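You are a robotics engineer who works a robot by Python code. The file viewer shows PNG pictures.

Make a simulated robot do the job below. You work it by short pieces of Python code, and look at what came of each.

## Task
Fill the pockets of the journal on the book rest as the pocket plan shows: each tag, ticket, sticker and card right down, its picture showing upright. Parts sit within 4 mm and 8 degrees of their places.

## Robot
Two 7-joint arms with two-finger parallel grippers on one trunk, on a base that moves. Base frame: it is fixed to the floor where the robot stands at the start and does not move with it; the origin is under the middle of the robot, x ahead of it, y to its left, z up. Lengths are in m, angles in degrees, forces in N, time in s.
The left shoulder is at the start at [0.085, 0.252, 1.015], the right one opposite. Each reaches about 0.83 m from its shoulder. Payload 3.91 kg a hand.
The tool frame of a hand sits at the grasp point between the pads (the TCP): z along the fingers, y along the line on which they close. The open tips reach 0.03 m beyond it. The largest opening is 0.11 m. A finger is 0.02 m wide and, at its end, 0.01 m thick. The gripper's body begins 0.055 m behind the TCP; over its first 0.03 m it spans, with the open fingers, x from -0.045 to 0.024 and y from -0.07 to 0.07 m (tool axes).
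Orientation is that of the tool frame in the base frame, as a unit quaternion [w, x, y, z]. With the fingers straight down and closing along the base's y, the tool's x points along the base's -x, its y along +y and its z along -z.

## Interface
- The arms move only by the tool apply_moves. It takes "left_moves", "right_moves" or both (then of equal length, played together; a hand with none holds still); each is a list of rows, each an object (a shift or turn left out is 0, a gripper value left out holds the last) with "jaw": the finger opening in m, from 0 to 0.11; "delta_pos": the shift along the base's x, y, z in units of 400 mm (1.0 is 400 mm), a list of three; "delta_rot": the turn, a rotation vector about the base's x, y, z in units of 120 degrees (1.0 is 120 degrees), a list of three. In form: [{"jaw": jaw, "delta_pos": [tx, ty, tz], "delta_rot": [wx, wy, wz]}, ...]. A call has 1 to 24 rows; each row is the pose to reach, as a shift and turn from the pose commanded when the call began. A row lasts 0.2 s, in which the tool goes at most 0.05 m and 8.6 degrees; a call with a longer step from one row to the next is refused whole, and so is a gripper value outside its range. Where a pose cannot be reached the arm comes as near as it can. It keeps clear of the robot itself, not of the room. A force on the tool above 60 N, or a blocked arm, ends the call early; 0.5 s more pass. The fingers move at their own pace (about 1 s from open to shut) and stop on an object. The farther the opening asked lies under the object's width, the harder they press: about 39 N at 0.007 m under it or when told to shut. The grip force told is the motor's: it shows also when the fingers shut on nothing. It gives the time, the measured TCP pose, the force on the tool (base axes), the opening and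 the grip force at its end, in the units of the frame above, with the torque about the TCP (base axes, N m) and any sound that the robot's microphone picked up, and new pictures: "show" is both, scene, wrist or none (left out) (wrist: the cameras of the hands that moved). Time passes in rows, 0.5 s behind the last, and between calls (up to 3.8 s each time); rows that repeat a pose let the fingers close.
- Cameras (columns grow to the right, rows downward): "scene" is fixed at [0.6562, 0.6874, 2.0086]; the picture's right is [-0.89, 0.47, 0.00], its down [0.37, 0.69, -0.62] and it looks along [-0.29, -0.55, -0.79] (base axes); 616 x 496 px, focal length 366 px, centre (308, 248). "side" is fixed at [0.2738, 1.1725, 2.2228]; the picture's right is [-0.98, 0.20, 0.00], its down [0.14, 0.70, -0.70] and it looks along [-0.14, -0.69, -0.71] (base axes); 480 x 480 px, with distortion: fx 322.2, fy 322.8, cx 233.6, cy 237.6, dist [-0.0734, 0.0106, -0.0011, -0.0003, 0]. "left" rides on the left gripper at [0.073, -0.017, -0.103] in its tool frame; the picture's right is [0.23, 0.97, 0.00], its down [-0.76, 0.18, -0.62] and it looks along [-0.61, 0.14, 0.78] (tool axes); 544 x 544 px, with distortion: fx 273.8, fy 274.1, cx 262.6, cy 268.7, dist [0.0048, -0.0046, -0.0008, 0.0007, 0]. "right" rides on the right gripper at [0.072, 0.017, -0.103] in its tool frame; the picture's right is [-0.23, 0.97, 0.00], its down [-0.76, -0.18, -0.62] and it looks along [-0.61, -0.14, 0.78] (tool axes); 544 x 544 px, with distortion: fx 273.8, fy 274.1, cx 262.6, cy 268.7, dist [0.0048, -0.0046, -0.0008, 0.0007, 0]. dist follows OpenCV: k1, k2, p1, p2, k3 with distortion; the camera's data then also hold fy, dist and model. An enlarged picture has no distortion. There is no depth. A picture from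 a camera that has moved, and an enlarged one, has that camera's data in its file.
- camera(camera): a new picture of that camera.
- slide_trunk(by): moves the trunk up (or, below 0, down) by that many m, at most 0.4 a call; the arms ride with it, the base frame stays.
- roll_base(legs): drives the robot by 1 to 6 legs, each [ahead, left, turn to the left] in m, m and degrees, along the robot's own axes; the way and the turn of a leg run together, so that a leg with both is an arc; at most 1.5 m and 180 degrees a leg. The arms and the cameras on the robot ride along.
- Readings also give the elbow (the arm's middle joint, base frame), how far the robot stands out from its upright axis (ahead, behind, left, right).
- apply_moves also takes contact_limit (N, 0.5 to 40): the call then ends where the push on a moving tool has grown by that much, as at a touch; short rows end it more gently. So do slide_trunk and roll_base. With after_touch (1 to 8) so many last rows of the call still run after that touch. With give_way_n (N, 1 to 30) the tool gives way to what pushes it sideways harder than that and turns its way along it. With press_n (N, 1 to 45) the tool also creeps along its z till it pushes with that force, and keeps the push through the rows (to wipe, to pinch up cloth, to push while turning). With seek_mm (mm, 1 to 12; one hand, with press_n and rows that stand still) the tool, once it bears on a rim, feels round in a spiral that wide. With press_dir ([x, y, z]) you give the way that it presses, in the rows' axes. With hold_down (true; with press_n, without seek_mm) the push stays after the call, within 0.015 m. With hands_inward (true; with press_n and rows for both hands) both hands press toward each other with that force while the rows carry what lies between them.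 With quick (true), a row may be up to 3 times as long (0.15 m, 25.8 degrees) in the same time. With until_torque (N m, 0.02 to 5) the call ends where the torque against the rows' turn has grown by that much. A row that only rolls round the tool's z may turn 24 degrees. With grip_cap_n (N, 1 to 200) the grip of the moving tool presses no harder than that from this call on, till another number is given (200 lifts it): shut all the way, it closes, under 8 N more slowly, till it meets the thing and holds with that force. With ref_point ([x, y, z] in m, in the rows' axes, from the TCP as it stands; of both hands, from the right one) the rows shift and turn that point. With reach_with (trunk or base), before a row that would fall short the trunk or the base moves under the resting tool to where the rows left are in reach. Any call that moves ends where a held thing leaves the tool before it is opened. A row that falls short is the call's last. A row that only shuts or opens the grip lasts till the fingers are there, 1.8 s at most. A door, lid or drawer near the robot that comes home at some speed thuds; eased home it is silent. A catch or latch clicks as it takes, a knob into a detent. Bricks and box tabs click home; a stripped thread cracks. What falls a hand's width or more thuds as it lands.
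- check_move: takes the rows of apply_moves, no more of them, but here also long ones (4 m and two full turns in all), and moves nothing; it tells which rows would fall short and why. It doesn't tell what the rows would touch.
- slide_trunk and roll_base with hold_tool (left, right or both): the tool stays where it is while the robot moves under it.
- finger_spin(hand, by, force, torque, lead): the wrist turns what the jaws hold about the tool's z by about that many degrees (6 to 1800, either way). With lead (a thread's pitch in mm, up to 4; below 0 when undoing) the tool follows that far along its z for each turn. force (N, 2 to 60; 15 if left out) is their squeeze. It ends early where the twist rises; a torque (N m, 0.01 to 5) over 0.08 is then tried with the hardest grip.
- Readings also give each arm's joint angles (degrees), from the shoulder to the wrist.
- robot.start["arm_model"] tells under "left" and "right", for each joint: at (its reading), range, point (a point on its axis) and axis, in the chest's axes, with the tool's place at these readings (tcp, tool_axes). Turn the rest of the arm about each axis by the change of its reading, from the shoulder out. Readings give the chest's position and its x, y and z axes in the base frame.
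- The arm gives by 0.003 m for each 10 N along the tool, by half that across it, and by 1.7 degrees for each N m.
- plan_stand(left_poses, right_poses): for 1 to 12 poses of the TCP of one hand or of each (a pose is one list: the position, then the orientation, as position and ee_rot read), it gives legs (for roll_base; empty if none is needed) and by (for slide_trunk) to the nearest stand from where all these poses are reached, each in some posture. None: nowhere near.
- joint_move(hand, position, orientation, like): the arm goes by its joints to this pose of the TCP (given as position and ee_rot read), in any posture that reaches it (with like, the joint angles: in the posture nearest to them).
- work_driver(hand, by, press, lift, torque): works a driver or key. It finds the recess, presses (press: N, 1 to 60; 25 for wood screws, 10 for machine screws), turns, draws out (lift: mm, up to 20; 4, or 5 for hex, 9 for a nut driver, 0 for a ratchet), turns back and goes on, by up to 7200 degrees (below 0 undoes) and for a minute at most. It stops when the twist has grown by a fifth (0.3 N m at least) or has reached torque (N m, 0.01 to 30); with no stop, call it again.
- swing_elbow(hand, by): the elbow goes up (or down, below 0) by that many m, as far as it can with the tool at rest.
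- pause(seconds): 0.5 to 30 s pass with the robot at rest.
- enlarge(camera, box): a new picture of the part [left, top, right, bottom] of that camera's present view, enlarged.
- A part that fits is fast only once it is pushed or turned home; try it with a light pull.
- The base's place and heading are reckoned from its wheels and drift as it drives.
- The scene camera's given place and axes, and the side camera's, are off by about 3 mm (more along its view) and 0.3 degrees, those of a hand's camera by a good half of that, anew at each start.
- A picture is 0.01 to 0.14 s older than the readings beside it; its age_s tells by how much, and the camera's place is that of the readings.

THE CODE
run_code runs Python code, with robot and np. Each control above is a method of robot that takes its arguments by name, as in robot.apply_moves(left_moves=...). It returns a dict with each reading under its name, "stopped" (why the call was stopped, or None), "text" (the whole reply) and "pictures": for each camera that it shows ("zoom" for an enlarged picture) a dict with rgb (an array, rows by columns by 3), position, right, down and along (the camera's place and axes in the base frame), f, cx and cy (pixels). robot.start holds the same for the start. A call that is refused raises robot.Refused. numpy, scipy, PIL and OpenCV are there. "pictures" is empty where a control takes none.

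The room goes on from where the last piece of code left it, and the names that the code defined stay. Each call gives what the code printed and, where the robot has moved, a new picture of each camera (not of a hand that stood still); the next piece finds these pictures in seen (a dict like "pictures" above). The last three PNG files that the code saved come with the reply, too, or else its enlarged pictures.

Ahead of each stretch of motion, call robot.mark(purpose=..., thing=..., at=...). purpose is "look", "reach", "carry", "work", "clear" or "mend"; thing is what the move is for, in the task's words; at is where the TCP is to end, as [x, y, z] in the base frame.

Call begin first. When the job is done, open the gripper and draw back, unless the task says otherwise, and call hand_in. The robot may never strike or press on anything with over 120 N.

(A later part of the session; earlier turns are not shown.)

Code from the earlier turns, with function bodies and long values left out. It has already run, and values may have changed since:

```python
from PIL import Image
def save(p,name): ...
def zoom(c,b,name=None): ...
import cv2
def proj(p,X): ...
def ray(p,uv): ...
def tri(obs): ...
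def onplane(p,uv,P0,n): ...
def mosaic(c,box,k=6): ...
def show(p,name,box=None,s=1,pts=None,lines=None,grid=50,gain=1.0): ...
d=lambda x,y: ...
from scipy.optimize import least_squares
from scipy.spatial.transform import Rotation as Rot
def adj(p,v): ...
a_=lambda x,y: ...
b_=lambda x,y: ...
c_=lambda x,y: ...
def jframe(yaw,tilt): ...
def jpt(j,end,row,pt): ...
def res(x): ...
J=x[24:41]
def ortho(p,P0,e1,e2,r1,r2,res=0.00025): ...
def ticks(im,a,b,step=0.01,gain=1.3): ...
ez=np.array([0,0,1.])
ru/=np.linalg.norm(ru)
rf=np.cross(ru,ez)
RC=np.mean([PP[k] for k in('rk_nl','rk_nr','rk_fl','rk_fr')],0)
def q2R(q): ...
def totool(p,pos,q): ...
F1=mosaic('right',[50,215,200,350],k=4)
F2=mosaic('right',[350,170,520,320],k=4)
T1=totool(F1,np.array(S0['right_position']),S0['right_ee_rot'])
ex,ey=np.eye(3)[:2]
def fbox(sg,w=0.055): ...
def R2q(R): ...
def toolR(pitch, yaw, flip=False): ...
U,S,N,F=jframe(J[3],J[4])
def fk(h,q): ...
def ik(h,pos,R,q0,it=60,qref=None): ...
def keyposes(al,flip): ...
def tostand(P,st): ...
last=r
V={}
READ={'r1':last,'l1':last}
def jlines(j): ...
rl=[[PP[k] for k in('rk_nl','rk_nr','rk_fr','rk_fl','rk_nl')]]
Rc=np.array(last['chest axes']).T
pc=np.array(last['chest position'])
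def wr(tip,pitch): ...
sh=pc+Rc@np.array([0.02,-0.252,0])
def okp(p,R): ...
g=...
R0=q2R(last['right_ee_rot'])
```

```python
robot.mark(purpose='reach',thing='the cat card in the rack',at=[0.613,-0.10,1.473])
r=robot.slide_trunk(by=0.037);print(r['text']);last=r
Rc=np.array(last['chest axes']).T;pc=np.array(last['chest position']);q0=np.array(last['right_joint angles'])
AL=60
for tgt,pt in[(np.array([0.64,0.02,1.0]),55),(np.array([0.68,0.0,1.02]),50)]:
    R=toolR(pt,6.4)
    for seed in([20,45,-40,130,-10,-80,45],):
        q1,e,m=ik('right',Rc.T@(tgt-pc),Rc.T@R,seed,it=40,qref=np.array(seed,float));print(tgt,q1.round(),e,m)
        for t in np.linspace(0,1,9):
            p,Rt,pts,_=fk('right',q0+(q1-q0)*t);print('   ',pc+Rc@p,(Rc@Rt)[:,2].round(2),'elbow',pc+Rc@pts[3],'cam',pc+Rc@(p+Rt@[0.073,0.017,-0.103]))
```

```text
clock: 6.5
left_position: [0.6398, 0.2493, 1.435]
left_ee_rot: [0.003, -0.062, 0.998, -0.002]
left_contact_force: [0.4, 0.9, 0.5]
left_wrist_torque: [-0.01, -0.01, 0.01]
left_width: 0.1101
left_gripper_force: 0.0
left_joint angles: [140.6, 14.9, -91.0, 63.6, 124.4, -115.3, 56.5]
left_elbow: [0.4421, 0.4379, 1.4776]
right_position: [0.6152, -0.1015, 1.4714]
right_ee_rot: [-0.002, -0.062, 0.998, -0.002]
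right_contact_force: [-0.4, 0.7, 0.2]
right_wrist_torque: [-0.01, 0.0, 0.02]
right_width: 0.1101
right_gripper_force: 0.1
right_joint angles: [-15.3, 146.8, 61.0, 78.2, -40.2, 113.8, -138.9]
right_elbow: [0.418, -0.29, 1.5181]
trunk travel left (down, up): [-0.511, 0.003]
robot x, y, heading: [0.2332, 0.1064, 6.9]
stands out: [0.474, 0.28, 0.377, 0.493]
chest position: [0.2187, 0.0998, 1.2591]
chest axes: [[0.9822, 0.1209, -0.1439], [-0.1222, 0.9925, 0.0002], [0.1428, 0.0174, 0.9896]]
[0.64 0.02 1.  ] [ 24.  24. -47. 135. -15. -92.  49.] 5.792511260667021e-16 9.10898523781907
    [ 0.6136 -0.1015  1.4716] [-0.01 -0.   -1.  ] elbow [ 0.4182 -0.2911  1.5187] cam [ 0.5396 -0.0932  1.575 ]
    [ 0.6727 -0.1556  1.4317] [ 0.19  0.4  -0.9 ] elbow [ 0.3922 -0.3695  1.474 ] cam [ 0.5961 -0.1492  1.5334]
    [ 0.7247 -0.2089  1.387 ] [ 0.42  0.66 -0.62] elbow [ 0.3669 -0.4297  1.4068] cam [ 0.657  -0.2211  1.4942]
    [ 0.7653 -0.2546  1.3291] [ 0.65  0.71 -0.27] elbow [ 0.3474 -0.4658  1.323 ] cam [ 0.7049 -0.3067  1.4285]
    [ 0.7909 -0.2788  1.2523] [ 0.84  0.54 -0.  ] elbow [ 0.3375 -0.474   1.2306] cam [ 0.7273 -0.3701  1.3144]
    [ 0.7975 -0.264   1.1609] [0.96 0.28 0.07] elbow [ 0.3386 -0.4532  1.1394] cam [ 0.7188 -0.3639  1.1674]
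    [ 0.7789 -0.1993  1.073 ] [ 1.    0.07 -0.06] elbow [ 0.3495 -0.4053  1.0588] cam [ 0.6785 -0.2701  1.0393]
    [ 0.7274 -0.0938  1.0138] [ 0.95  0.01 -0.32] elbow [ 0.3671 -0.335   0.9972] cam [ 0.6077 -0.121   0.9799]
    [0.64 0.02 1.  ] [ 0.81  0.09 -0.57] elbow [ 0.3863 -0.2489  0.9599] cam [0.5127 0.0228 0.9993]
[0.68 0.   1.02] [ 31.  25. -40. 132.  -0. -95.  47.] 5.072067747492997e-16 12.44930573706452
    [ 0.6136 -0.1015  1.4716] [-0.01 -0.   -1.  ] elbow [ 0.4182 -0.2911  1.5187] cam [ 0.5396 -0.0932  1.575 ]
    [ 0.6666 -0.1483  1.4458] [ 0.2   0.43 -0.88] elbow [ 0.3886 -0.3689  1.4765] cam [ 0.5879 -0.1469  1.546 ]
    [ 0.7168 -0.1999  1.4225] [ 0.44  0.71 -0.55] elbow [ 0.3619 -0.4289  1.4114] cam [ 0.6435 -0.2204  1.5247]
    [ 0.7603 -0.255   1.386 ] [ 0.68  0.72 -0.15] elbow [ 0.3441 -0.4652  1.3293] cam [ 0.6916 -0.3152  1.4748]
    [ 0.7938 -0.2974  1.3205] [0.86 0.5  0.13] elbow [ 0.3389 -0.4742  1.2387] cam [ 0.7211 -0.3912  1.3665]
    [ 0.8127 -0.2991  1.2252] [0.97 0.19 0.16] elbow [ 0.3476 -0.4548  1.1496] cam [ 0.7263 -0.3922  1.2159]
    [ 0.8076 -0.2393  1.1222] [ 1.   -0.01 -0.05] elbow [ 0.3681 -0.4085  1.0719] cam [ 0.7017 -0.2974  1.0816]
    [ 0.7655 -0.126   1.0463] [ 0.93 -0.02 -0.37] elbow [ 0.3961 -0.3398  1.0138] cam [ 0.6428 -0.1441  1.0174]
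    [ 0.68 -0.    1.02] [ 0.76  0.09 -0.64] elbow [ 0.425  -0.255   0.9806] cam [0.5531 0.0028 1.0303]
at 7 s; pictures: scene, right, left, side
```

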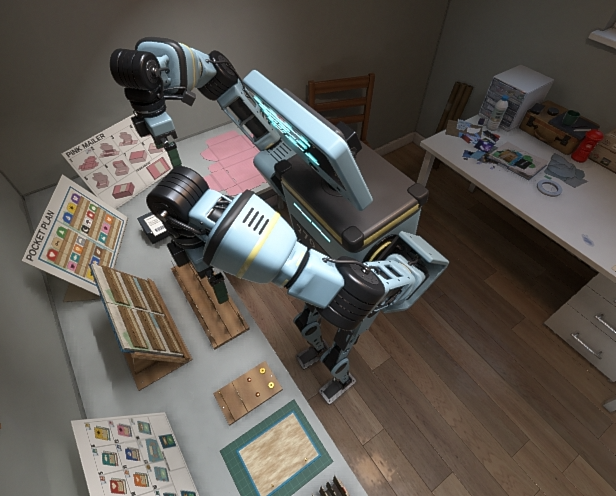

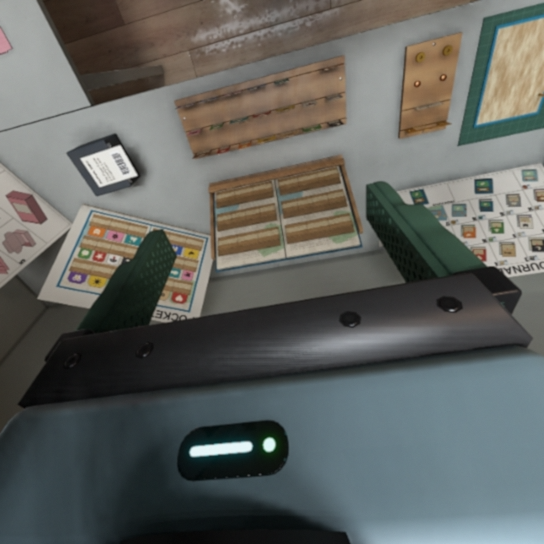

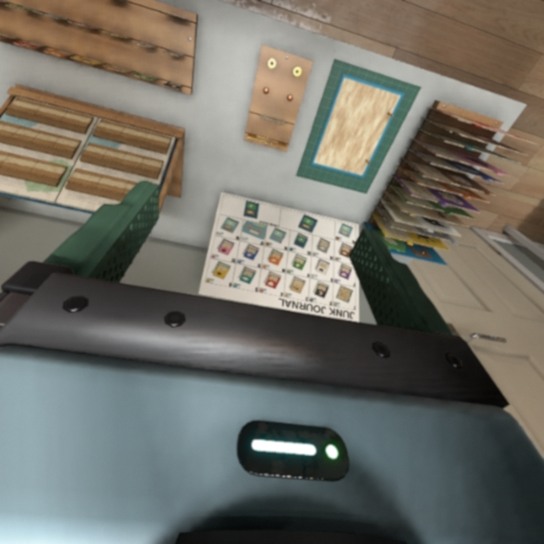

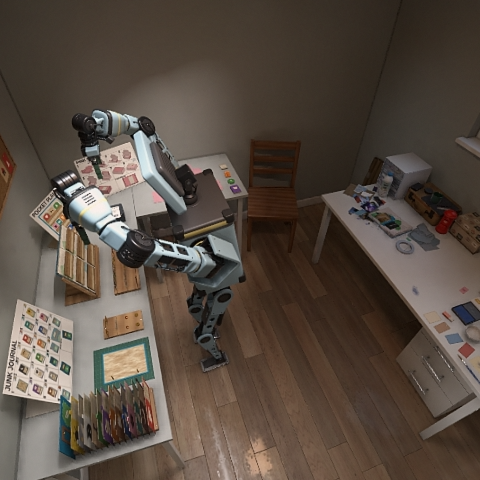

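```python
tgt=np.array([0.62,0.0,0.99]);R=toolR(56,6.4)
q1,e,m=ik('right',Rc.T@(tgt-pc),Rc.T@R,[20,45,-40,130,-10,-80,45],it=40,qref=np.array([20,45,-40,130,-10,-80,45.]));print(q1,e,m)
robot.mark(purpose='reach',thing='the cat card in the rack',at=[float(v) for v in tgt])
try:
    r=robot.joint_move(hand='right',position=[float(v) for v in tgt],orientation=[float(v) for v in R2q(R)],like=[float(v) for v in q1]);print(r['text']);last=r
    CP,CR=tgt.copy(),R.copy()
except robot.Refused as e: print('refused',e)
```

```text
[ 18.7076  28.1171 -46.3784 138.5798 -17.1479 -89.2015  51.2413] 3.864489845258621e-16 5.420162785906285
refused it found no way there; nothing moved
at 7 s; pictures: scene, side
```

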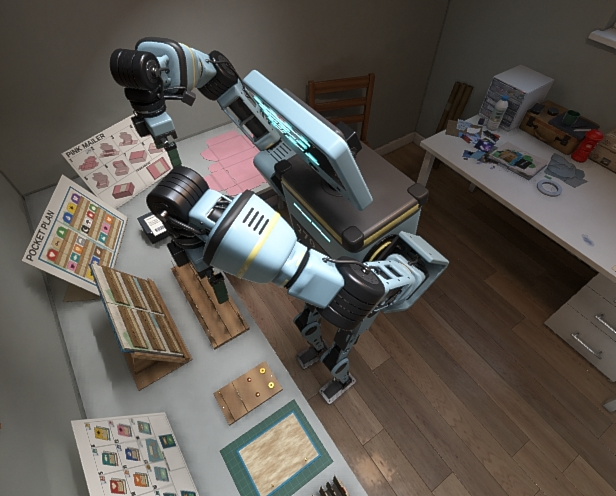

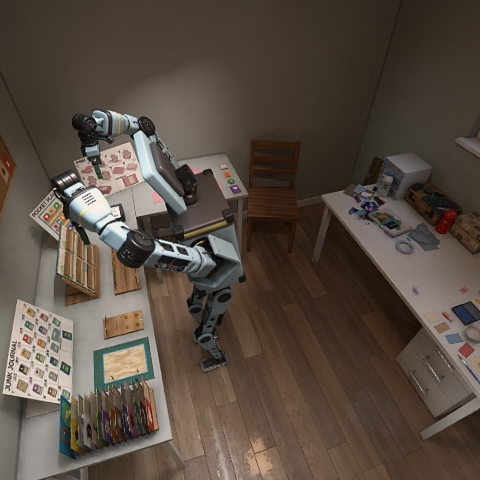

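```python
def dev(q0,q1):
    P=np.array([pc+Rc@fk('right',q0+(q1-q0)*t)[0] for t in np.linspace(0,1,15)]);a,b=P[0],P[-1]
    t=np.clip((P-a)@(b-a)/((b-a)@(b-a)),0,1);return np.linalg.norm(P-a-t[:,None]*(b-a),axis=1).max(),P[:,2].min(),P[:,0].max()
for tgt,pt in[((0.64,-0.1,1.0),56),((0.66,-0.2,1.0),56),((0.70,-0.1,1.02),52),((0.70,-0.2,1.02),52),((0.72,-0.05,1.04),50),((0.75,-0.1,1.08),45)]:
    tgt=np.array(tgt);R=toolR(pt,6.4)
    for seed in([10,15,-10,130,0,-80,20],[20,45,-40,130,-10,-80,45],[50,70,-60,130,10,-90,70],[-10,50,0,130,30,-80,50]):
        q1,e,m=ik('right',Rc.T@(tgt-pc),Rc.T@R,seed,it=40,qref=np.array(seed,float));print(tgt,q1.round(),round(e,4),round(m),np.round(dev(q0,q1),3))
```

```text
[ 0.64 -0.1   1.  ] [ -1.  17.  -9. 143.  -2. -76.  20.] 0.0 1 [0.218 1.    0.759]
[ 0.64 -0.1   1.  ] [ 12.  48. -31. 143.  -1. -77.  56.] 0.0 1 [0.191 1.    0.77 ]
[ 0.64 -0.1   1.  ] [ 41.  63. -65. 143.  -1. -78.  79.] 0.0 1 [0.198 1.    0.769]
[ 0.64 -0.1   1.  ] [  5.  37. -21. 143.  -2. -77.  42.] 0.0 1 [0.198 1.    0.767]
[ 0.66 -0.2   1.  ] [ -6.  25.  11. 138.  20. -69.  13.] 0.0 6 [0.208 1.    0.755]
[ 0.66 -0.2   1.  ] [ -4.  71. -14. 138.   8. -56.  67.] 0.0 6 [0.133 1.    0.763]
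[ 0.66 -0.2   1.  ] [ 41.  84. -65. 138.   1. -54.  87.] 0.0 6 [0.148 1.    0.751]
[ 0.66 -0.2   1.  ] [ -9.  50.   0. 138.  15. -60.  42.] 0.0 6 [0.156 1.    0.764]
[ 0.7  -0.1   1.02] [ 14.  17.  -8. 134.   5. -86.  18.] 0.0 10 [0.27  1.02  0.786]
[ 0.7  -0.1   1.02] [ 25.  44. -29. 134.  12. -81.  49.] 0.0 10 [0.23  1.02  0.799]
[ 0.7  -0.1   1.02] [ 49.  60. -60. 134.  15. -76.  71.] 0.0 10 [0.219 1.02  0.797]
[ 0.7  -0.1   1.02] [ 20.  36. -21. 134.  10. -83.  39.] 0.0 10 [0.241 1.02  0.797]
[ 0.7  -0.2   1.02] [  7.  26.   9. 132.  23. -79.  12.] 0.0 12 [0.248 1.02  0.772]
[ 0.7  -0.2   1.02] [ 12.  67. -17. 132.  24. -61.  55.] 0.0 12 [0.164 1.02  0.786]
[ 0.7  -0.2   1.02] [ 46.  80. -60. 132.  20. -55.  73.] 0.0 12 [0.166 1.02  0.773]
[ 0.7  -0.2   1.02] [  6.  52.  -4. 132.  25. -68.  38.] 0.0 12 [0.189 1.02  0.787]
[ 0.72 -0.05  1.04] [ 24.  10. -15. 129.  -1. -93.  18.] 0.0 15 [0.313 1.04  0.805]
[ 0.72 -0.05  1.04] [ 34.  33. -33. 129.  11. -91.  45.] 0.0 15 [0.283 1.04  0.82 ]
[ 0.72 -0.05  1.04] [ 56.  48. -60. 129.  19. -84.  68.] 0.0 15 [0.262 1.04  0.822]
[ 0.72 -0.05  1.04] [ 31.  28. -28. 129.   8. -92.  38.] 0.0 15 [0.29  1.04  0.817]
[ 0.75 -0.1   1.08] [  34.   15.   -8.  125.   11. -103.   15.] 0.0 12 [0.34  1.08  0.814]
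[ 0.75 -0.1   1.08] [ 41.  38. -26. 125.  27. -94.  40.] 0.0 19 [0.296 1.08  0.828]
[ 0.75 -0.1   1.08] [ 61.  55. -54. 125.  36. -82.  59.] 0.0 19 [0.267 1.08  0.829]
[ 0.75 -0.1   1.08] [ 39.  34. -22. 125.  24. -96.  35.] 0.0 19 [0.304 1.08  0.826]
at 7 s; pictures: none, as the robot has not moved
```

```python
tgt=np.array([0.66,-0.12,0.99]);R=toolR(57,6.4);seed=np.array([14,60,-30,139,5,-68,62.])
q1,e,m=ik('right',Rc.T@(tgt-pc),Rc.T@R,seed,it=40,qref=seed);print(q1,e,m,dev(q0,q1))
robot.mark(purpose='reach',thing='the cat card in the rack',at=[float(v) for v in tgt])
try:
    r=robot.joint_move(hand='right',position=[float(v) for v in tgt],orientation=[float(v) for v in R2q(R)],like=[float(v) for v in q1]);print(r['text']);last=r
    CP,CR=tgt.copy(),R.copy();print(R2q(R))
except robot.Refused as e: print('refused',e)
```

```text
[ 14.2923  54.6203 -33.4419 138.4736  -0.2623 -70.3053  61.5306] 2.3748960083589103e-16 5.526361952619425 (np.float64(0.1830927780501297), np.float64(0.9899702063929999), np.float64(0.7748000866553032))
refused it found no way there; nothing moved
at 7 s; pictures: scene, side
```

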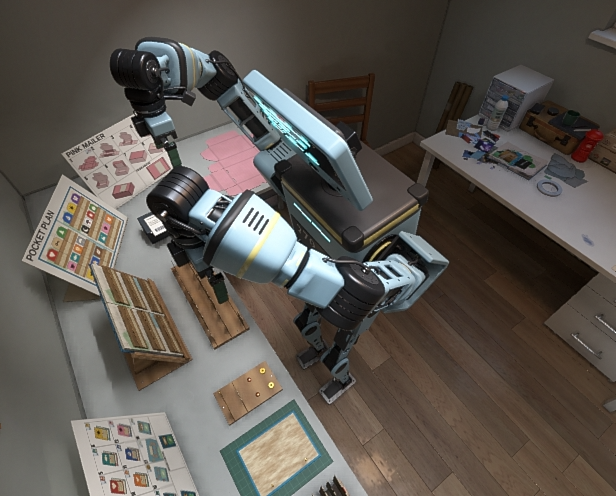

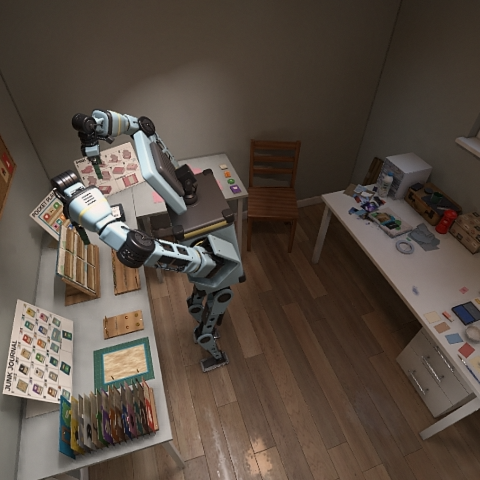

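```python
done=False
for tgt,pt,seed in[((0.69,-0.15,1.0),55,[14,65,-28,134,10,-64,62]),((0.70,-0.2,1.02),52,[12,67,-17,132,24,-61,55]),((0.70,-0.2,1.02),52,[46,80,-60,132,20,-55,73]),((0.70,-0.26,1.03),52,[5,80,-10,128,30,-52,55]),((0.72,-0.26,1.08),50,[5,85,-5,128,45,-58,55]),((0.72,-0.30,1.12),50,[5,95,-5,126,55,-55,50])]:
    tgt=np.array(tgt);R=toolR(pt,6.4);seed=np.array(seed,float)
    q1,e,m=ik('right',Rc.T@(tgt-pc),Rc.T@R,seed,it=40,qref=seed);dv=dev(q0,q1);print(tgt,q1.round(),round(e,4),round(m),np.round(dv,3))
    if dv[2]>0.82: continue
    robot.mark(purpose='reach',thing='the first card in the rack',at=[float(v) for v in tgt])
    try:
        r=robot.joint_move(hand='right',position=[float(v) for v in tgt],orientation=[float(v) for v in R2q(R)],like=[float(v) for v in q1]);print(r['text']);last=r
        CP,CR=tgt.copy(),R.copy();print(R2q(R));break
    except robot.Refused as e: print('refused',e)
```

```text
[ 0.69 -0.15  1.  ] [ 18.  60. -30. 134.  10. -66.  60.] 0.0 10 [0.18  1.    0.784]
refused it found no way there; nothing moved
[ 0.7  -0.2   1.02] [ 12.  67. -18. 132.  23. -61.  55.] 0.0 12 [0.164 1.02  0.786]
clock: 12.1
left_position: [0.6378, 0.2511, 1.4372]
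left_ee_rot: [0.0, -0.062, 0.998, -0.002]
left_contact_force: [-0.5, -0.3, 0.1]
left_wrist_torque: [0.0, -0.03, 0.01]
left_width: 0.1101
left_gripper_force: 0.1
left_joint angles: [139.3, 14.7, -91.3, 63.1, 124.3, -115.2, 56.1]
left_elbow: [0.443, 0.4361, 1.4801]
right_position: [0.6999, -0.199, 1.0203]
right_ee_rot: [0.438, -0.052, 0.897, 0.027]
right_contact_force: [-0.3, -0.7, 0.4]
right_wrist_torque: [0.01, 0.02, 0.03]
right_width: 0.1101
right_gripper_force: 0.0
right_joint angles: [11.2, 66.1, -18.1, 131.4, 23.3, -60.5, 54.0]
right_elbow: [0.3409, -0.4418, 1.1188]
trunk travel left (down, up): [-0.511, 0.003]
robot x, y, heading: [0.2329, 0.1064, 6.9]
stands out: [0.473, 0.28, 0.376, 0.632]
chest position: [0.2152, 0.0987, 1.2618]
chest axes: [[0.9846, 0.1212, -0.1262], [-0.1221, 0.9925, 0.0], [0.1253, 0.0154, 0.992]]
[ 0.4377 -0.0502  0.8974  0.0245]
at 12 s; pictures: scene, right, side
```

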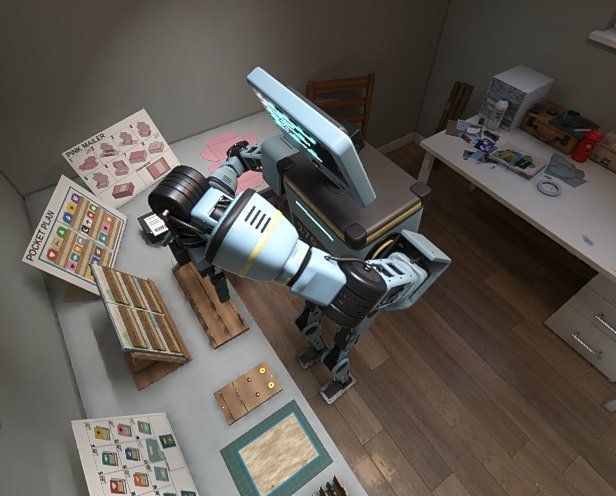

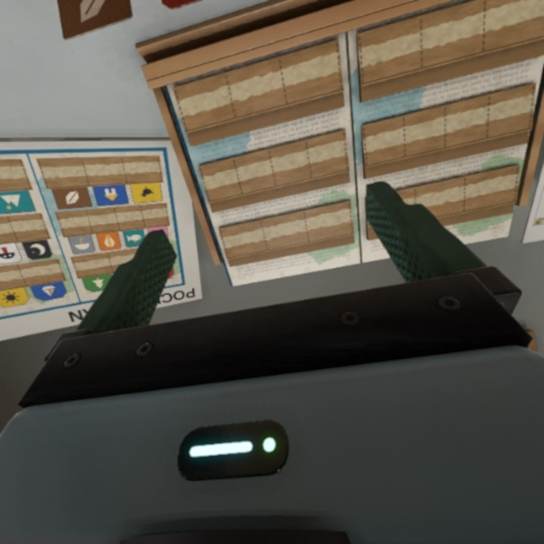

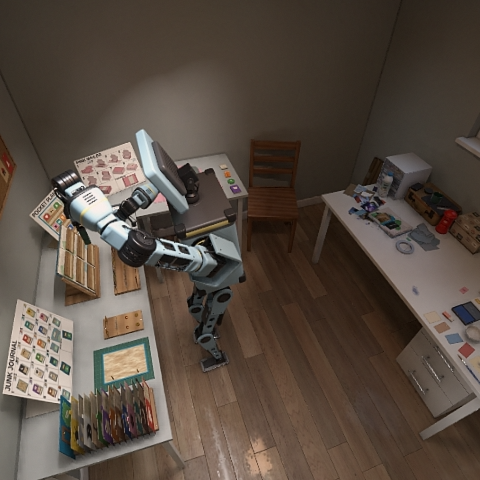

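```python
V['r2']=mosaic('right',[120,0,544,300],k=4);READ['r2']=last
t=totool(V['r2'],CP,R2q(CR));print('vs commanded',t['position'],t['along'],t['right'])
t=totool(V['r2'],np.array(last['right_position']),last['right_ee_rot']);print('vs reading',t['position'],t['along'],t['right'])
show(V['r2'],'a',s=0.9,lines=jlines(J),gain=1.3)
p=zoom('right',[0,130,210,340]);Image.fromarray(np.clip(p['rgb'][::-1,::-1]*1.3,0,255).astype(np.uint8)).save('b.png')
```

```text
vs commanded [ 0.0711  0.0151 -0.1023] [-0.6076 -0.1384  0.7821] [-0.227   0.9738 -0.004 ]
vs reading [ 0.0713  0.0148 -0.1021] [-0.6066 -0.1438  0.7819] [-0.2281  0.9736  0.0022]
at 12 s; pictures: a.png, b.png
```

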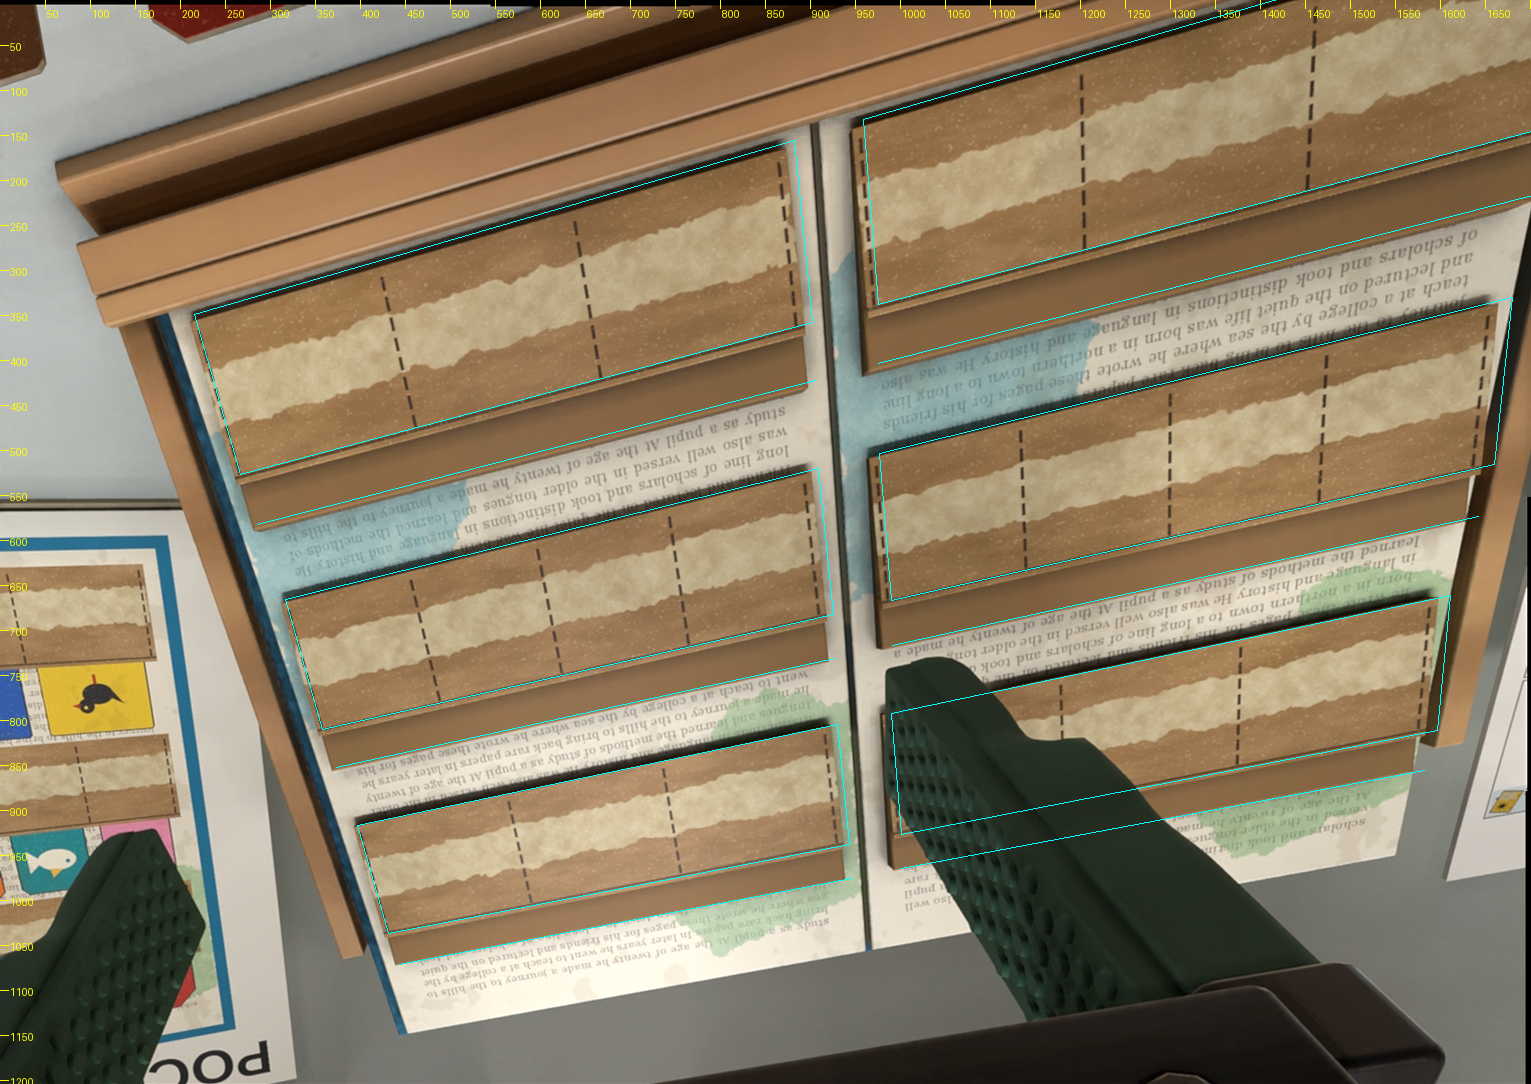

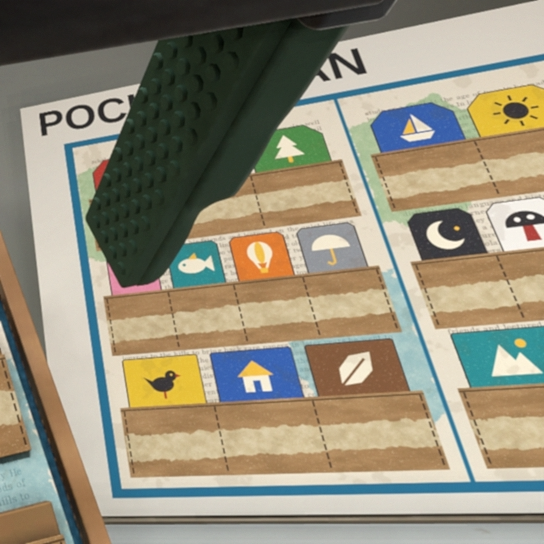

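```python
def camR(p): 
    M=np.array([p['right'],p['down'],p['along']]).T;u,s,vt=np.linalg.svd(M);return u@vt
def setcam(p,pos,R):
    q=dict(p);q.update(position=np.array(pos),right=R[:,0],down=R[:,1],along=R[:,2]);return q
ts=[T1,totool(V['r1'],np.array(READ['r1']['right_position']),READ['r1']['right_ee_rot']),totool(V['r2'],np.array(READ['r2']['right_position']),READ['r2']['right_ee_rot'])]
GP=np.mean([t['position'] for t in ts],0);GR=Rot.from_matrix([camR(t) for t in ts]).mean().as_matrix()   # mount as the picture data give it
def fres(x):
    pos=GP+x[:3];R=Rot.from_rotvec(x[3:6]).as_matrix()@GR;a=x[6];w=0.05505+x[7]
    c1,c2=setcam(F1,pos,R),setcam(F2,pos,R)
    r=[proj(c1,[a,-w,0.03])-(451.2,55.0),proj(c1,[-a,-w,0.03])-(507.8,162.6),proj(c2,[a,w,0.03])-(64.25,58),proj(c2,[-a,w,0.03])-(64.5,190)]
    A,B=proj(c1,[-a,-w,0.03]),proj(c1,[-a,-w,-0.02]);n=np.array([B[1]-A[1],A[0]-B[0]]);n/=np.linalg.norm(n)
    return np.r_[np.concatenate(r)/0.8,(np.array([395,437.5])-A)@n/0.8,x[:3]/0.0018,x[3:6]/np.radians(0.17),(a-0.01)/0.001,x[7]/0.0005]
s_=least_squares(fres,[0,0,0,0,0,0,0.01,0],x_scale=0.001);x=s_.x
print(GP,x[:3]*1000,np.degrees(x[3:6]),x[6:]*1000,s_.fun.round(1));print(np.sqrt(np.diag(np.linalg.inv(s_.jac.T@s_.jac)))*1000)
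TP=GP+x[:3];TR=Rot.from_rotvec(x[3:6]).as_matrix()@GR;print(TP)
def toolpose(p):
    R=camR(p)@GR.T;return np.asarray(p['position'])-R@GP,R
def fix(p):
    P,R=toolpose(p);return setcam(p,P+R@TP,R@TR)
def intool(p): return setcam(p,TP,TR)
# pocket frame: Sp up the pocket, Np its normal
def pframe(j):
    U,S,N,F=jframe(j[3],j[4]);a=np.radians(8);return U,S*np.cos(a)+N*np.sin(a),N*np.cos(a)-S*np.sin(a)
U,Sp,Np=pframe(J);c=fix(V['r2'])
rows=[]
for row in range(3):
    P0=(jpt(J,0,row,'D')+jpt(J,3,row,'D'))/2
    rows.append(ticks(*ortho(c,P0,U,Sp,(0.175,-0.175),(0.06,-0.008),res=0.00025)))
Image.fromarray(np.vstack(rows)).save('a.png')
```

```text
[ 0.0715  0.0148 -0.1029] [0.8912 1.6849 0.0477] [-0.2164 -0.076   0.09  ] [ 9.4549 -0.0973] [ 0.1  0.2  0.4 -0.2  0.2 -0.3 -0.2  0.5  0.5  0.5  0.9  0.  -1.3 -0.4  0.5 -0.5 -0.2]
[0.6    0.4232 0.982  2.1087 2.3588 1.465  0.0884 0.3958]
[ 0.0724  0.0165 -0.1029]
at 12 s; pictures: a.png
```

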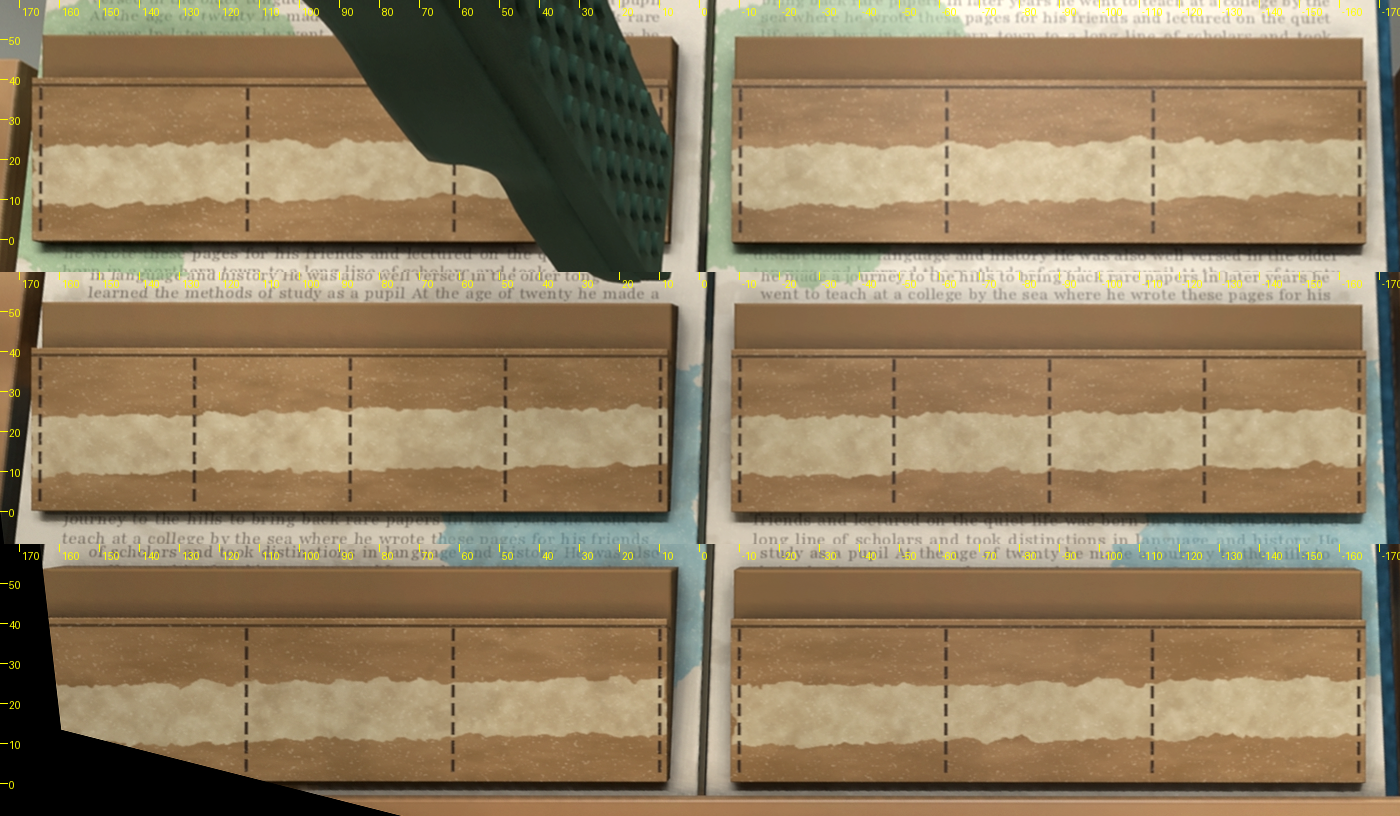

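```python
from scipy.ndimage import gaussian_filter1d, map_coordinates
def samp(p,X):
    uv=proj(p,X);H,W=p['rgb'].shape[:2]
    ok=(uv[...,0]>3)&(uv[...,0]<W-4)&(uv[...,1]>3)&(uv[...,1]<H-4)
    if 'flt' not in p or p['flt'].shape!=p['rgb'].shape: p['flt']=p['rgb'].astype(np.float32)
    im=cv2.remap(p['flt'],uv[...,0].astype(np.float32),uv[...,1].astype(np.float32),cv2.INTER_LINEAR)
    return im,ok&(im.sum(-1)>6)
def peak(y,o):
    i=int(np.argmax(y))
    if i in(0,len(y)-1): return None
    den=y[i-1]-2*y[i]+y[i+1];return o[i]+(o[1]-o[0])*(0.5*(y[i-1]-y[i+1])/den if den else 0)
def jmeasure(p,A,B,nd,kind,rng):
    o=np.arange(-rng-0.001,rng+0.00101,0.0001);t=np.linspace(0,1,60)
    X=A+t[:,None,None]*(B-A)+o[None,:,None]*nd;im,ok=samp(p,X)
    if not ok.all(): return None
    ref=im[:,-8:].mean(1) if kind=='step' else im[:,:8].mean(1)
    brown=(ref[:,0]>1.08*ref[:,1])&(ref[:,1]>1.08*ref[:,2])&(ref[:,0]<1.75*ref[:,1])&(ref[:,0]>50)
    if brown.mean()<0.85: return None
    g=im.mean((0,2));g=g/np.median(g[-10:] if kind=='step' else g)
    if kind=='ridge': y=gaussian_filter1d(g,9)-gaussian_filter1d(g,2.5);th=0.035
    else: y=gaussian_filter1d(g,2.5,order=1)*10;th=0.15
    y=y[10:-10];pk=peak(y,o[10:-10])
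    if pk is None or y.max()<th: return None
    return proj(p,(A+B)/2+pk*nd)
# structure: row pitch, inner stitch, outer stitch, height of the dark line, pocket angle to the page
JS=np.array([0.074,0.010,0.165,0.0388,np.radians(8)])
def jR(pose): return Rot.from_euler('ZYX',[pose[3],-pose[4],pose[5]]).as_matrix()   # columns: up the page, left, normal
def jaxes(pose,st=None):
    st=JS if st is None else st;R=jR(pose);S,U,N=R.T;a=st[4]
    return U,S*np.cos(a)+N*np.sin(a),N*np.cos(a)-S*np.sin(a),S
def jp(pose,row,u,v,m=0.,st=None):
    st=JS if st is None else st;U,Sp,Np,S=jaxes(pose,st)
    return pose[:3]+S*st[0]*(2-row)+U*u+Sp*v+Np*m      # origin: foot of the lowest strip's front face
def stitch(row,st):
    n=4 if row==1 else 3;return np.linspace(st[1],st[2],n+1)
def jseg(pose,key,st):
    row,sg,kind,k=key;us=stitch(row,st)*sg
    if kind[0]=='s':
        v=(0.002,0.019) if kind=='s0' else(0.020,0.037);return jp(pose,row,us[k],v[0],st=st),jp(pose,row,us[k],v[1],st=st)
    v=st[3] if kind=='t' else 0;a,b=us[k]+sg*0.004,us[k+1]-sg*0.004
    return jp(pose,row,a,v,st=st),jp(pose,row,b,v,st=st)
JK=[(row,sg,kind,k) for row in range(3) for sg in(1,-1) for kind in('s0','s1','t','b') for k in range((4 if row==1 else 3)+(kind[0]=='s'))]
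def jobs(p,pose,rng):
    U,Sp,Np,S=jaxes(pose);O=[]
    for key in JK:
        row,sg,kind,k=key;A,B=jseg(pose,key,JS)
        if kind[0]=='s' and k in(0,4 if row==1 else 3):
            if rng>0.0008: continue
            nd=U*sg*(-1 if k==0 else 1);uv=jmeasure(p,A,B,nd,'ridge',0.0005)
        elif kind=='t' and rng>0.0013: continue
        else: uv=jmeasure(p,A,B,U if kind[0]=='s' else Sp,'step' if kind=='b' else 'ridge',rng)
        if uv is not None: O.append((key,uv))
    return O
def ldist(p,A,B,uv):
    a,b=proj(p,np.array([A,B]));n=np.array([b[1]-a[1],a[0]-b[0]]);return (uv-a)@n/np.linalg.norm(n)
def jfit(p,pose0,prior=(0.003,0.3),rngs=(0.003,0.0012,0.0007)):
    pose=pose0.copy()
    for rng in rngs:
        O=jobs(p,pose,rng)
        f=lambda x:np.r_[[ldist(p,*jseg(x,k,JS),uv)/0.4 for k,uv in O],(x[:3]-pose0[:3])/prior[0],(x[3:]-pose0[3:])/np.radians(prior[1])]
        s=least_squares(f,pose,x_scale=0.001,loss='soft_l1');pose=s.x
    return pose,O,np.median(abs(s.fun[:len(O)]))*0.4 if O else -1
JP=np.r_[(jpt(J,0,2,'D')+jpt(J,3,2,'D'))/2,J[3],J[4],0]
JO2={}
for k in('r1','r2'):
    ps,O,e=jfit(fix(V[k]),JP);JO2[k]=O;print(k,ps[:3],np.degrees(ps[3:]),len(O),e)
print(JP[:3],np.degrees(JP[3:]))
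def jbundle(keys,cams=None,sig=(0.0005,0.1)):
    cs={k:fix(V[k]) for k in keys}
    def f(x):
        pose,st=x[:6],x[6:11];r=[]
        for i,k in enumerate(keys):
            v=x[11+6*i:17+6*i];c=adj(cs[k],v)
            r+=[ldist(c,*jseg(pose,key,st),uv)/0.4 for key,uv in JO2[k]]+list(v[:3]/sig[0])+list(v[3:]/np.radians(sig[1]))
        return np.r_[r,(st-JS)/[0.0004,0.0005,0.0006,0.0005,np.radians(0.4)],pose[5]/np.radians(0.3)]
    s=least_squares(f,np.r_[JP,JS,np.zeros(6*len(keys))],x_scale=0.001,loss='soft_l1');x=s.x
    print('pose',x[:3],np.degrees(x[3:6]),'struct',x[6:10]*1000,np.degrees(x[10]),'med',np.median(abs(s.fun))*0.4)
    for i,k in enumerate(keys): print(' ',k,x[11+6*i:14+6*i]*1000,np.degrees(x[14+6*i:17+6*i]))
    return x[:6],x[6:11]
JP,JS=jbundle(['r1','r2'])
```

```text
r1 [ 0.8157 -0.0915  0.8388] [ 6.0535 61.509   0.173 ] 64 0.1673336832437133
r2 [ 0.8196 -0.0917  0.8374] [ 6.2266 61.7562  0.3584] 77 0.38789180179835236
[ 0.8191 -0.0922  0.8373] [ 6.2934 62.034   0.    ]
pose [ 0.8203 -0.0913  0.8349] [ 6.1071 61.5235  0.22  ] struct [ 74.1608  10.0157 166.3341  39.192 ] 7.842562946377908 med 0.12179470946607676
  r1 [-0.0159 -0.0734 -0.1772] [-0.0027 -0.2147  0.053 ]
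  r2 [0.0159 0.0734 0.1772] [-0.0611  0.353  -0.0577]
at 12 s; pictures: none, as the robot has not moved
```

```python
JS=np.array([0.074,0.010,0.166,0.0391,np.radians(8)])
JP,O,e=jfit(fix(V['r2']),JP);print(JP[:3],np.degrees(JP[3:]),len(O),e)
o1=ticks(*ortho(intool(F2),ex*0.00945,ey,ez,(0.05,0.075),(0.036,-0.03),res=0.0001),step=0.005,gain=3)
o2=ticks(*ortho(intool(F1),ex*0.00945,ey,ez,(-0.05,-0.075),(0.036,-0.03),res=0.0001),step=0.005,gain=3)
Image.fromarray(np.hstack([o1,o2])).save('a.png')
from scipy.interpolate import CubicSpline,PchipInterpolator
KT=np.array([-0.00945,0,0.030])      # upper corner of the finger tips, tool frame
def rows_of(poses,jaws=None):
    out=[]
    for i,(p,R) in enumerate(poses):
        d=dict(delta_pos=[float(v) for v in (p-CP)/0.4],delta_rot=[float(v) for v in Rot.from_matrix(R@CR.T).as_rotvec(degrees=True)/120])
        if jaws is not None and jaws[i] is not None: d['jaw']=float(jaws[i])
        out.append(d)
    return out
def flow(way,vmax=0.04,wmax=6.0,ease=(True,True),nmin=2):
    # way: list of (tip corner position, R); a smooth curve from the commanded pose through them
    W=[(CP+CR@KT,CR)]+list(way)
    Y=np.array([np.r_[k,Rot.from_matrix(R@CR.T).as_rotvec()] for k,R in W])
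    s=np.r_[0,np.cumsum(np.linalg.norm(np.diff(Y,axis=0)*[1,1,1,.1,.1,.1],axis=1)+1e-6)]
    sp=PchipInterpolator(s,Y);ss=np.linspace(0,s[-1],400);D=sp(ss)
    Rs=Rot.from_rotvec(D[:,3:]).as_matrix()@CR;Ps=D[:,:3]-Rs@KT
    cost=np.maximum(np.linalg.norm(np.diff(Ps,axis=0),axis=1)/vmax,np.degrees(np.linalg.norm(np.diff(D[:,3:],axis=0),axis=1))/wmax)
    c=np.r_[0,np.cumsum(cost+1e-9)];acc=0.4     # in full rows; speeds up and slows down over 2.5 rows
    cc=np.linspace(0,c[-1],2000);mid=(cc[1:]+cc[:-1])/2
    v=np.ones_like(mid)
    if ease[0]: v=np.minimum(v,np.sqrt(2*acc*mid))
    if ease[1]: v=np.minimum(v,np.sqrt(2*acc*(c[-1]-mid)))
    t=np.r_[0,np.cumsum(np.diff(cc)/v)];n=max(nmin,int(np.ceil(t[-1])))
    sel=np.interp(np.interp(np.linspace(0,t[-1],n+1)[1:],t,cc),c,ss);D=sp(sel)
    Rs=Rot.from_rotvec(D[:,3:]).as_matrix()@CR
    return [(k-R@KT,R) for k,R in zip(D[:,:3],Rs)]
def brief(r):
    print('t',r['clock'],'stop',r['stopped'],'pos',r['right_position'],'F',r['right_contact_force'],'w',r['right_width'],'grip',r['right_gripper_force'],'q',r['right_joint angles'],'trunk',r['trunk travel left (down, up)'])
    known=('clock','left_','right_','trunk travel','robot x','stands out','chest ')
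    for l in r['text'].split('\n'):
        if not l.startswith(known): print('  >',l)
def go(poses,jaws=None,check=True,**kw):
    global CP,CR,last
    rows=rows_of(poses,jaws)
    if check:
        c=robot.check_move(right_moves=rows)
        if 'every row is in reach' not in c['text']: raise RuntimeError(c['text'])
    r=robot.apply_moves(right_moves=rows,**kw);last=r;brief(r)
    if r['stopped'] is None: CP,CR=poses[-1][0].copy(),poses[-1][1].copy()
    else: CP,CR=np.array(r['right_position']),q2R(r['right_ee_rot'])
    return r
RACK=dict(cat=(0,168),fish=(0,56),boat=(0,0),flower=(0,-56),house=(0,-112),butterfly=(0,-168),umbrella=(1,168),mushroom=(1,112),sun=(1,56),heart=(1,0),mountain=(1,-56),apple=(1,-112),mug=(1,-168),moon=(2,168),tree=(2,112),key=(2,56),bird=(2,0),balloon=(2,-56),star=(2,-112),leaf=(2,-168))
PLAN=[['heart','key','tree','boat','sun','butterfly'],['mug','fish','balloon','umbrella','moon','mushroom','star','apple'],['bird','house','leaf','mountain','flower','cat']]
POCK={}
for row,L in enumerate(PLAN):
    us=stitch(row,JS);c=(us[1:]+us[:-1])/2
    for n,u in zip(L,np.r_[c[::-1],-c]): POCK[n]=(row,float(u))
KIND={0:dict(w=0.0445,ch=0.009,top=0.0536,hc=-0.0115),1:dict(w=0.032,ch=0.004,top=0.0575,hc=-0.0068),2:dict(w=0.0445,ch=0.0,top=0.0536,hc=-0.004)}
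def kind(n): return KIND[POCK[n][0]]
def racktop(n):
    row,u=RACK[n];return RC+ru*u/1000+rf*(row-1)*0.055+ez*kind(n)['top']
print(POCK,set(POCK)==set(RACK))
RY=np.degrees(np.arctan2(rf[1],rf[0]))
n='cat';K=racktop(n)+ez*0.016+rf*0.0
way=[(racktop('fish')+rf*0.055+ez*0.085,toolR(57,RY)),(K,toolR(AL,RY))]
P=flow(way);print(len(P));print(np.array([p+R@KT for p,R in P]));print(robot.check_move(right_moves=rows_of(P))['text'])
Pg=P+[(K-ez*0.03-toolR(AL,RY)@KT,toolR(AL,RY))];print(robot.check_move(right_moves=rows_of(Pg))['text'])
```

```text
[ 0.8209 -0.0911  0.8367] [ 6.11   61.9086  0.265 ] 81 0.05453910389998759
{'heart': (0, 0.14), 'key': (0, 0.088), 'tree': (0, 0.036), 'boat': (0, -0.036), 'sun': (0, -0.088), 'butterfly': (0, -0.14), 'mug': (1, 0.14650000000000002), 'fish': (1, 0.1075), 'balloon': (1, 0.0685), 'umbrella': (1, 0.029500000000000002), 'moon': (1, -0.029500000000000002), 'mushroom': (1, -0.0685), 'star': (1, -0.1075), 'apple': (1, -0.14650000000000002), 'bird': (2, 0.14), 'house': (2, 0.088), 'leaf': (2, 0.036), 'mountain': (2, -0.036), 'flower': (2, -0.088), 'cat': (2, -0.14)} True
11
[[ 0.7258 -0.1901  1.0074]
 [ 0.716  -0.1714  1.0026]
 [ 0.7002 -0.1419  0.9934]
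 [ 0.683  -0.1109  0.9819]
 [ 0.6657 -0.0806  0.9689]
 [ 0.6481 -0.0509  0.9546]
 [ 0.6306 -0.0223  0.9383]
 [ 0.6133  0.005   0.9197]
 [ 0.5973  0.0294  0.901 ]
 [ 0.5874  0.0441  0.8887]
 [ 0.5839  0.0493  0.8842]]
every row is in reach
every row is in reach
at 12 s; pictures: scene, side, a.png
```

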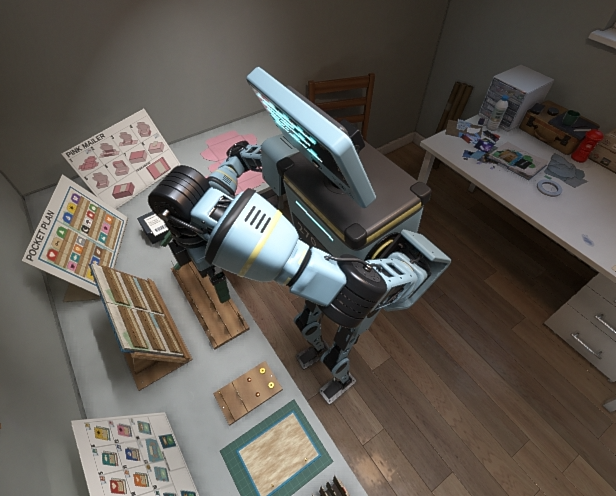

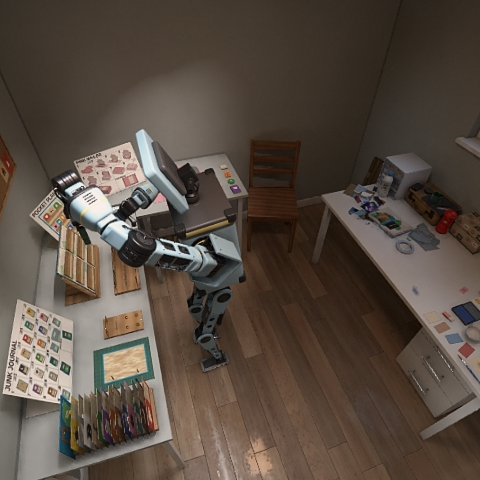

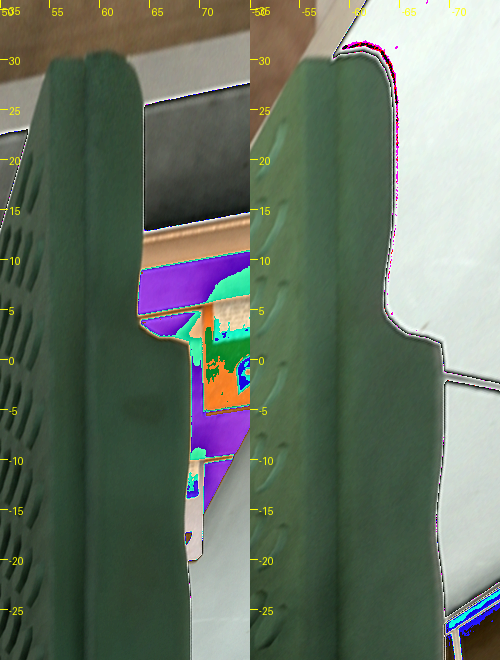

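```python
n='cat';K=racktop(n)+ez*0.023
way=[(racktop('fish')+rf*0.055+ez*0.088,toolR(57,RY)),(K,toolR(AL,RY))]
P=flow(way)
robot.mark(purpose='reach',thing='the cat card',at=[float(v) for v in P[-1][0]])
r=go(P,[0.053]*len(P))
V['r3']=mosaic('right',[130,0,440,290],k=4);READ['r3']=last
tp,tr=toolpose(V['r3']);print('cam-derived minus commanded',(tp-CP)*1000,Rot.from_matrix(tr@CR.T).as_rotvec(degrees=True))
def outline(k,L=0.055):
    w,c=k['w']/2,k['ch'];return np.array([(w,-L),(w,-c),(w-c,0),(-w+c,0),(-w,-c),(-w,-L)])
ol=outline(kind(n));T=racktop(n)-rf*0.0008
show(fix(V['r3']),'a',lines=[T+ol[:,:1]*ru+ol[:,1:]*ez]+rl,gain=1.3,s=0.9)
```

```text
t 15.2 stop None pos [0.5525, 0.0447, 0.8977] F [-0.5, -0.2, 0.0] w 0.0528 grip 0.1 q [12.1, 27.1, -65.6, 126.8, -41.3, -81.5, 69.3] trunk [-0.511, 0.003]
  > right joints allow a turn about the tool's z of: [0.0, -320.0]
cam-derived minus commanded [-1.7519  0.9577 -0.5798] [-0.1561 -0.3035 -0.101 ]
at 15 s; pictures: scene, right, side, a.png
```

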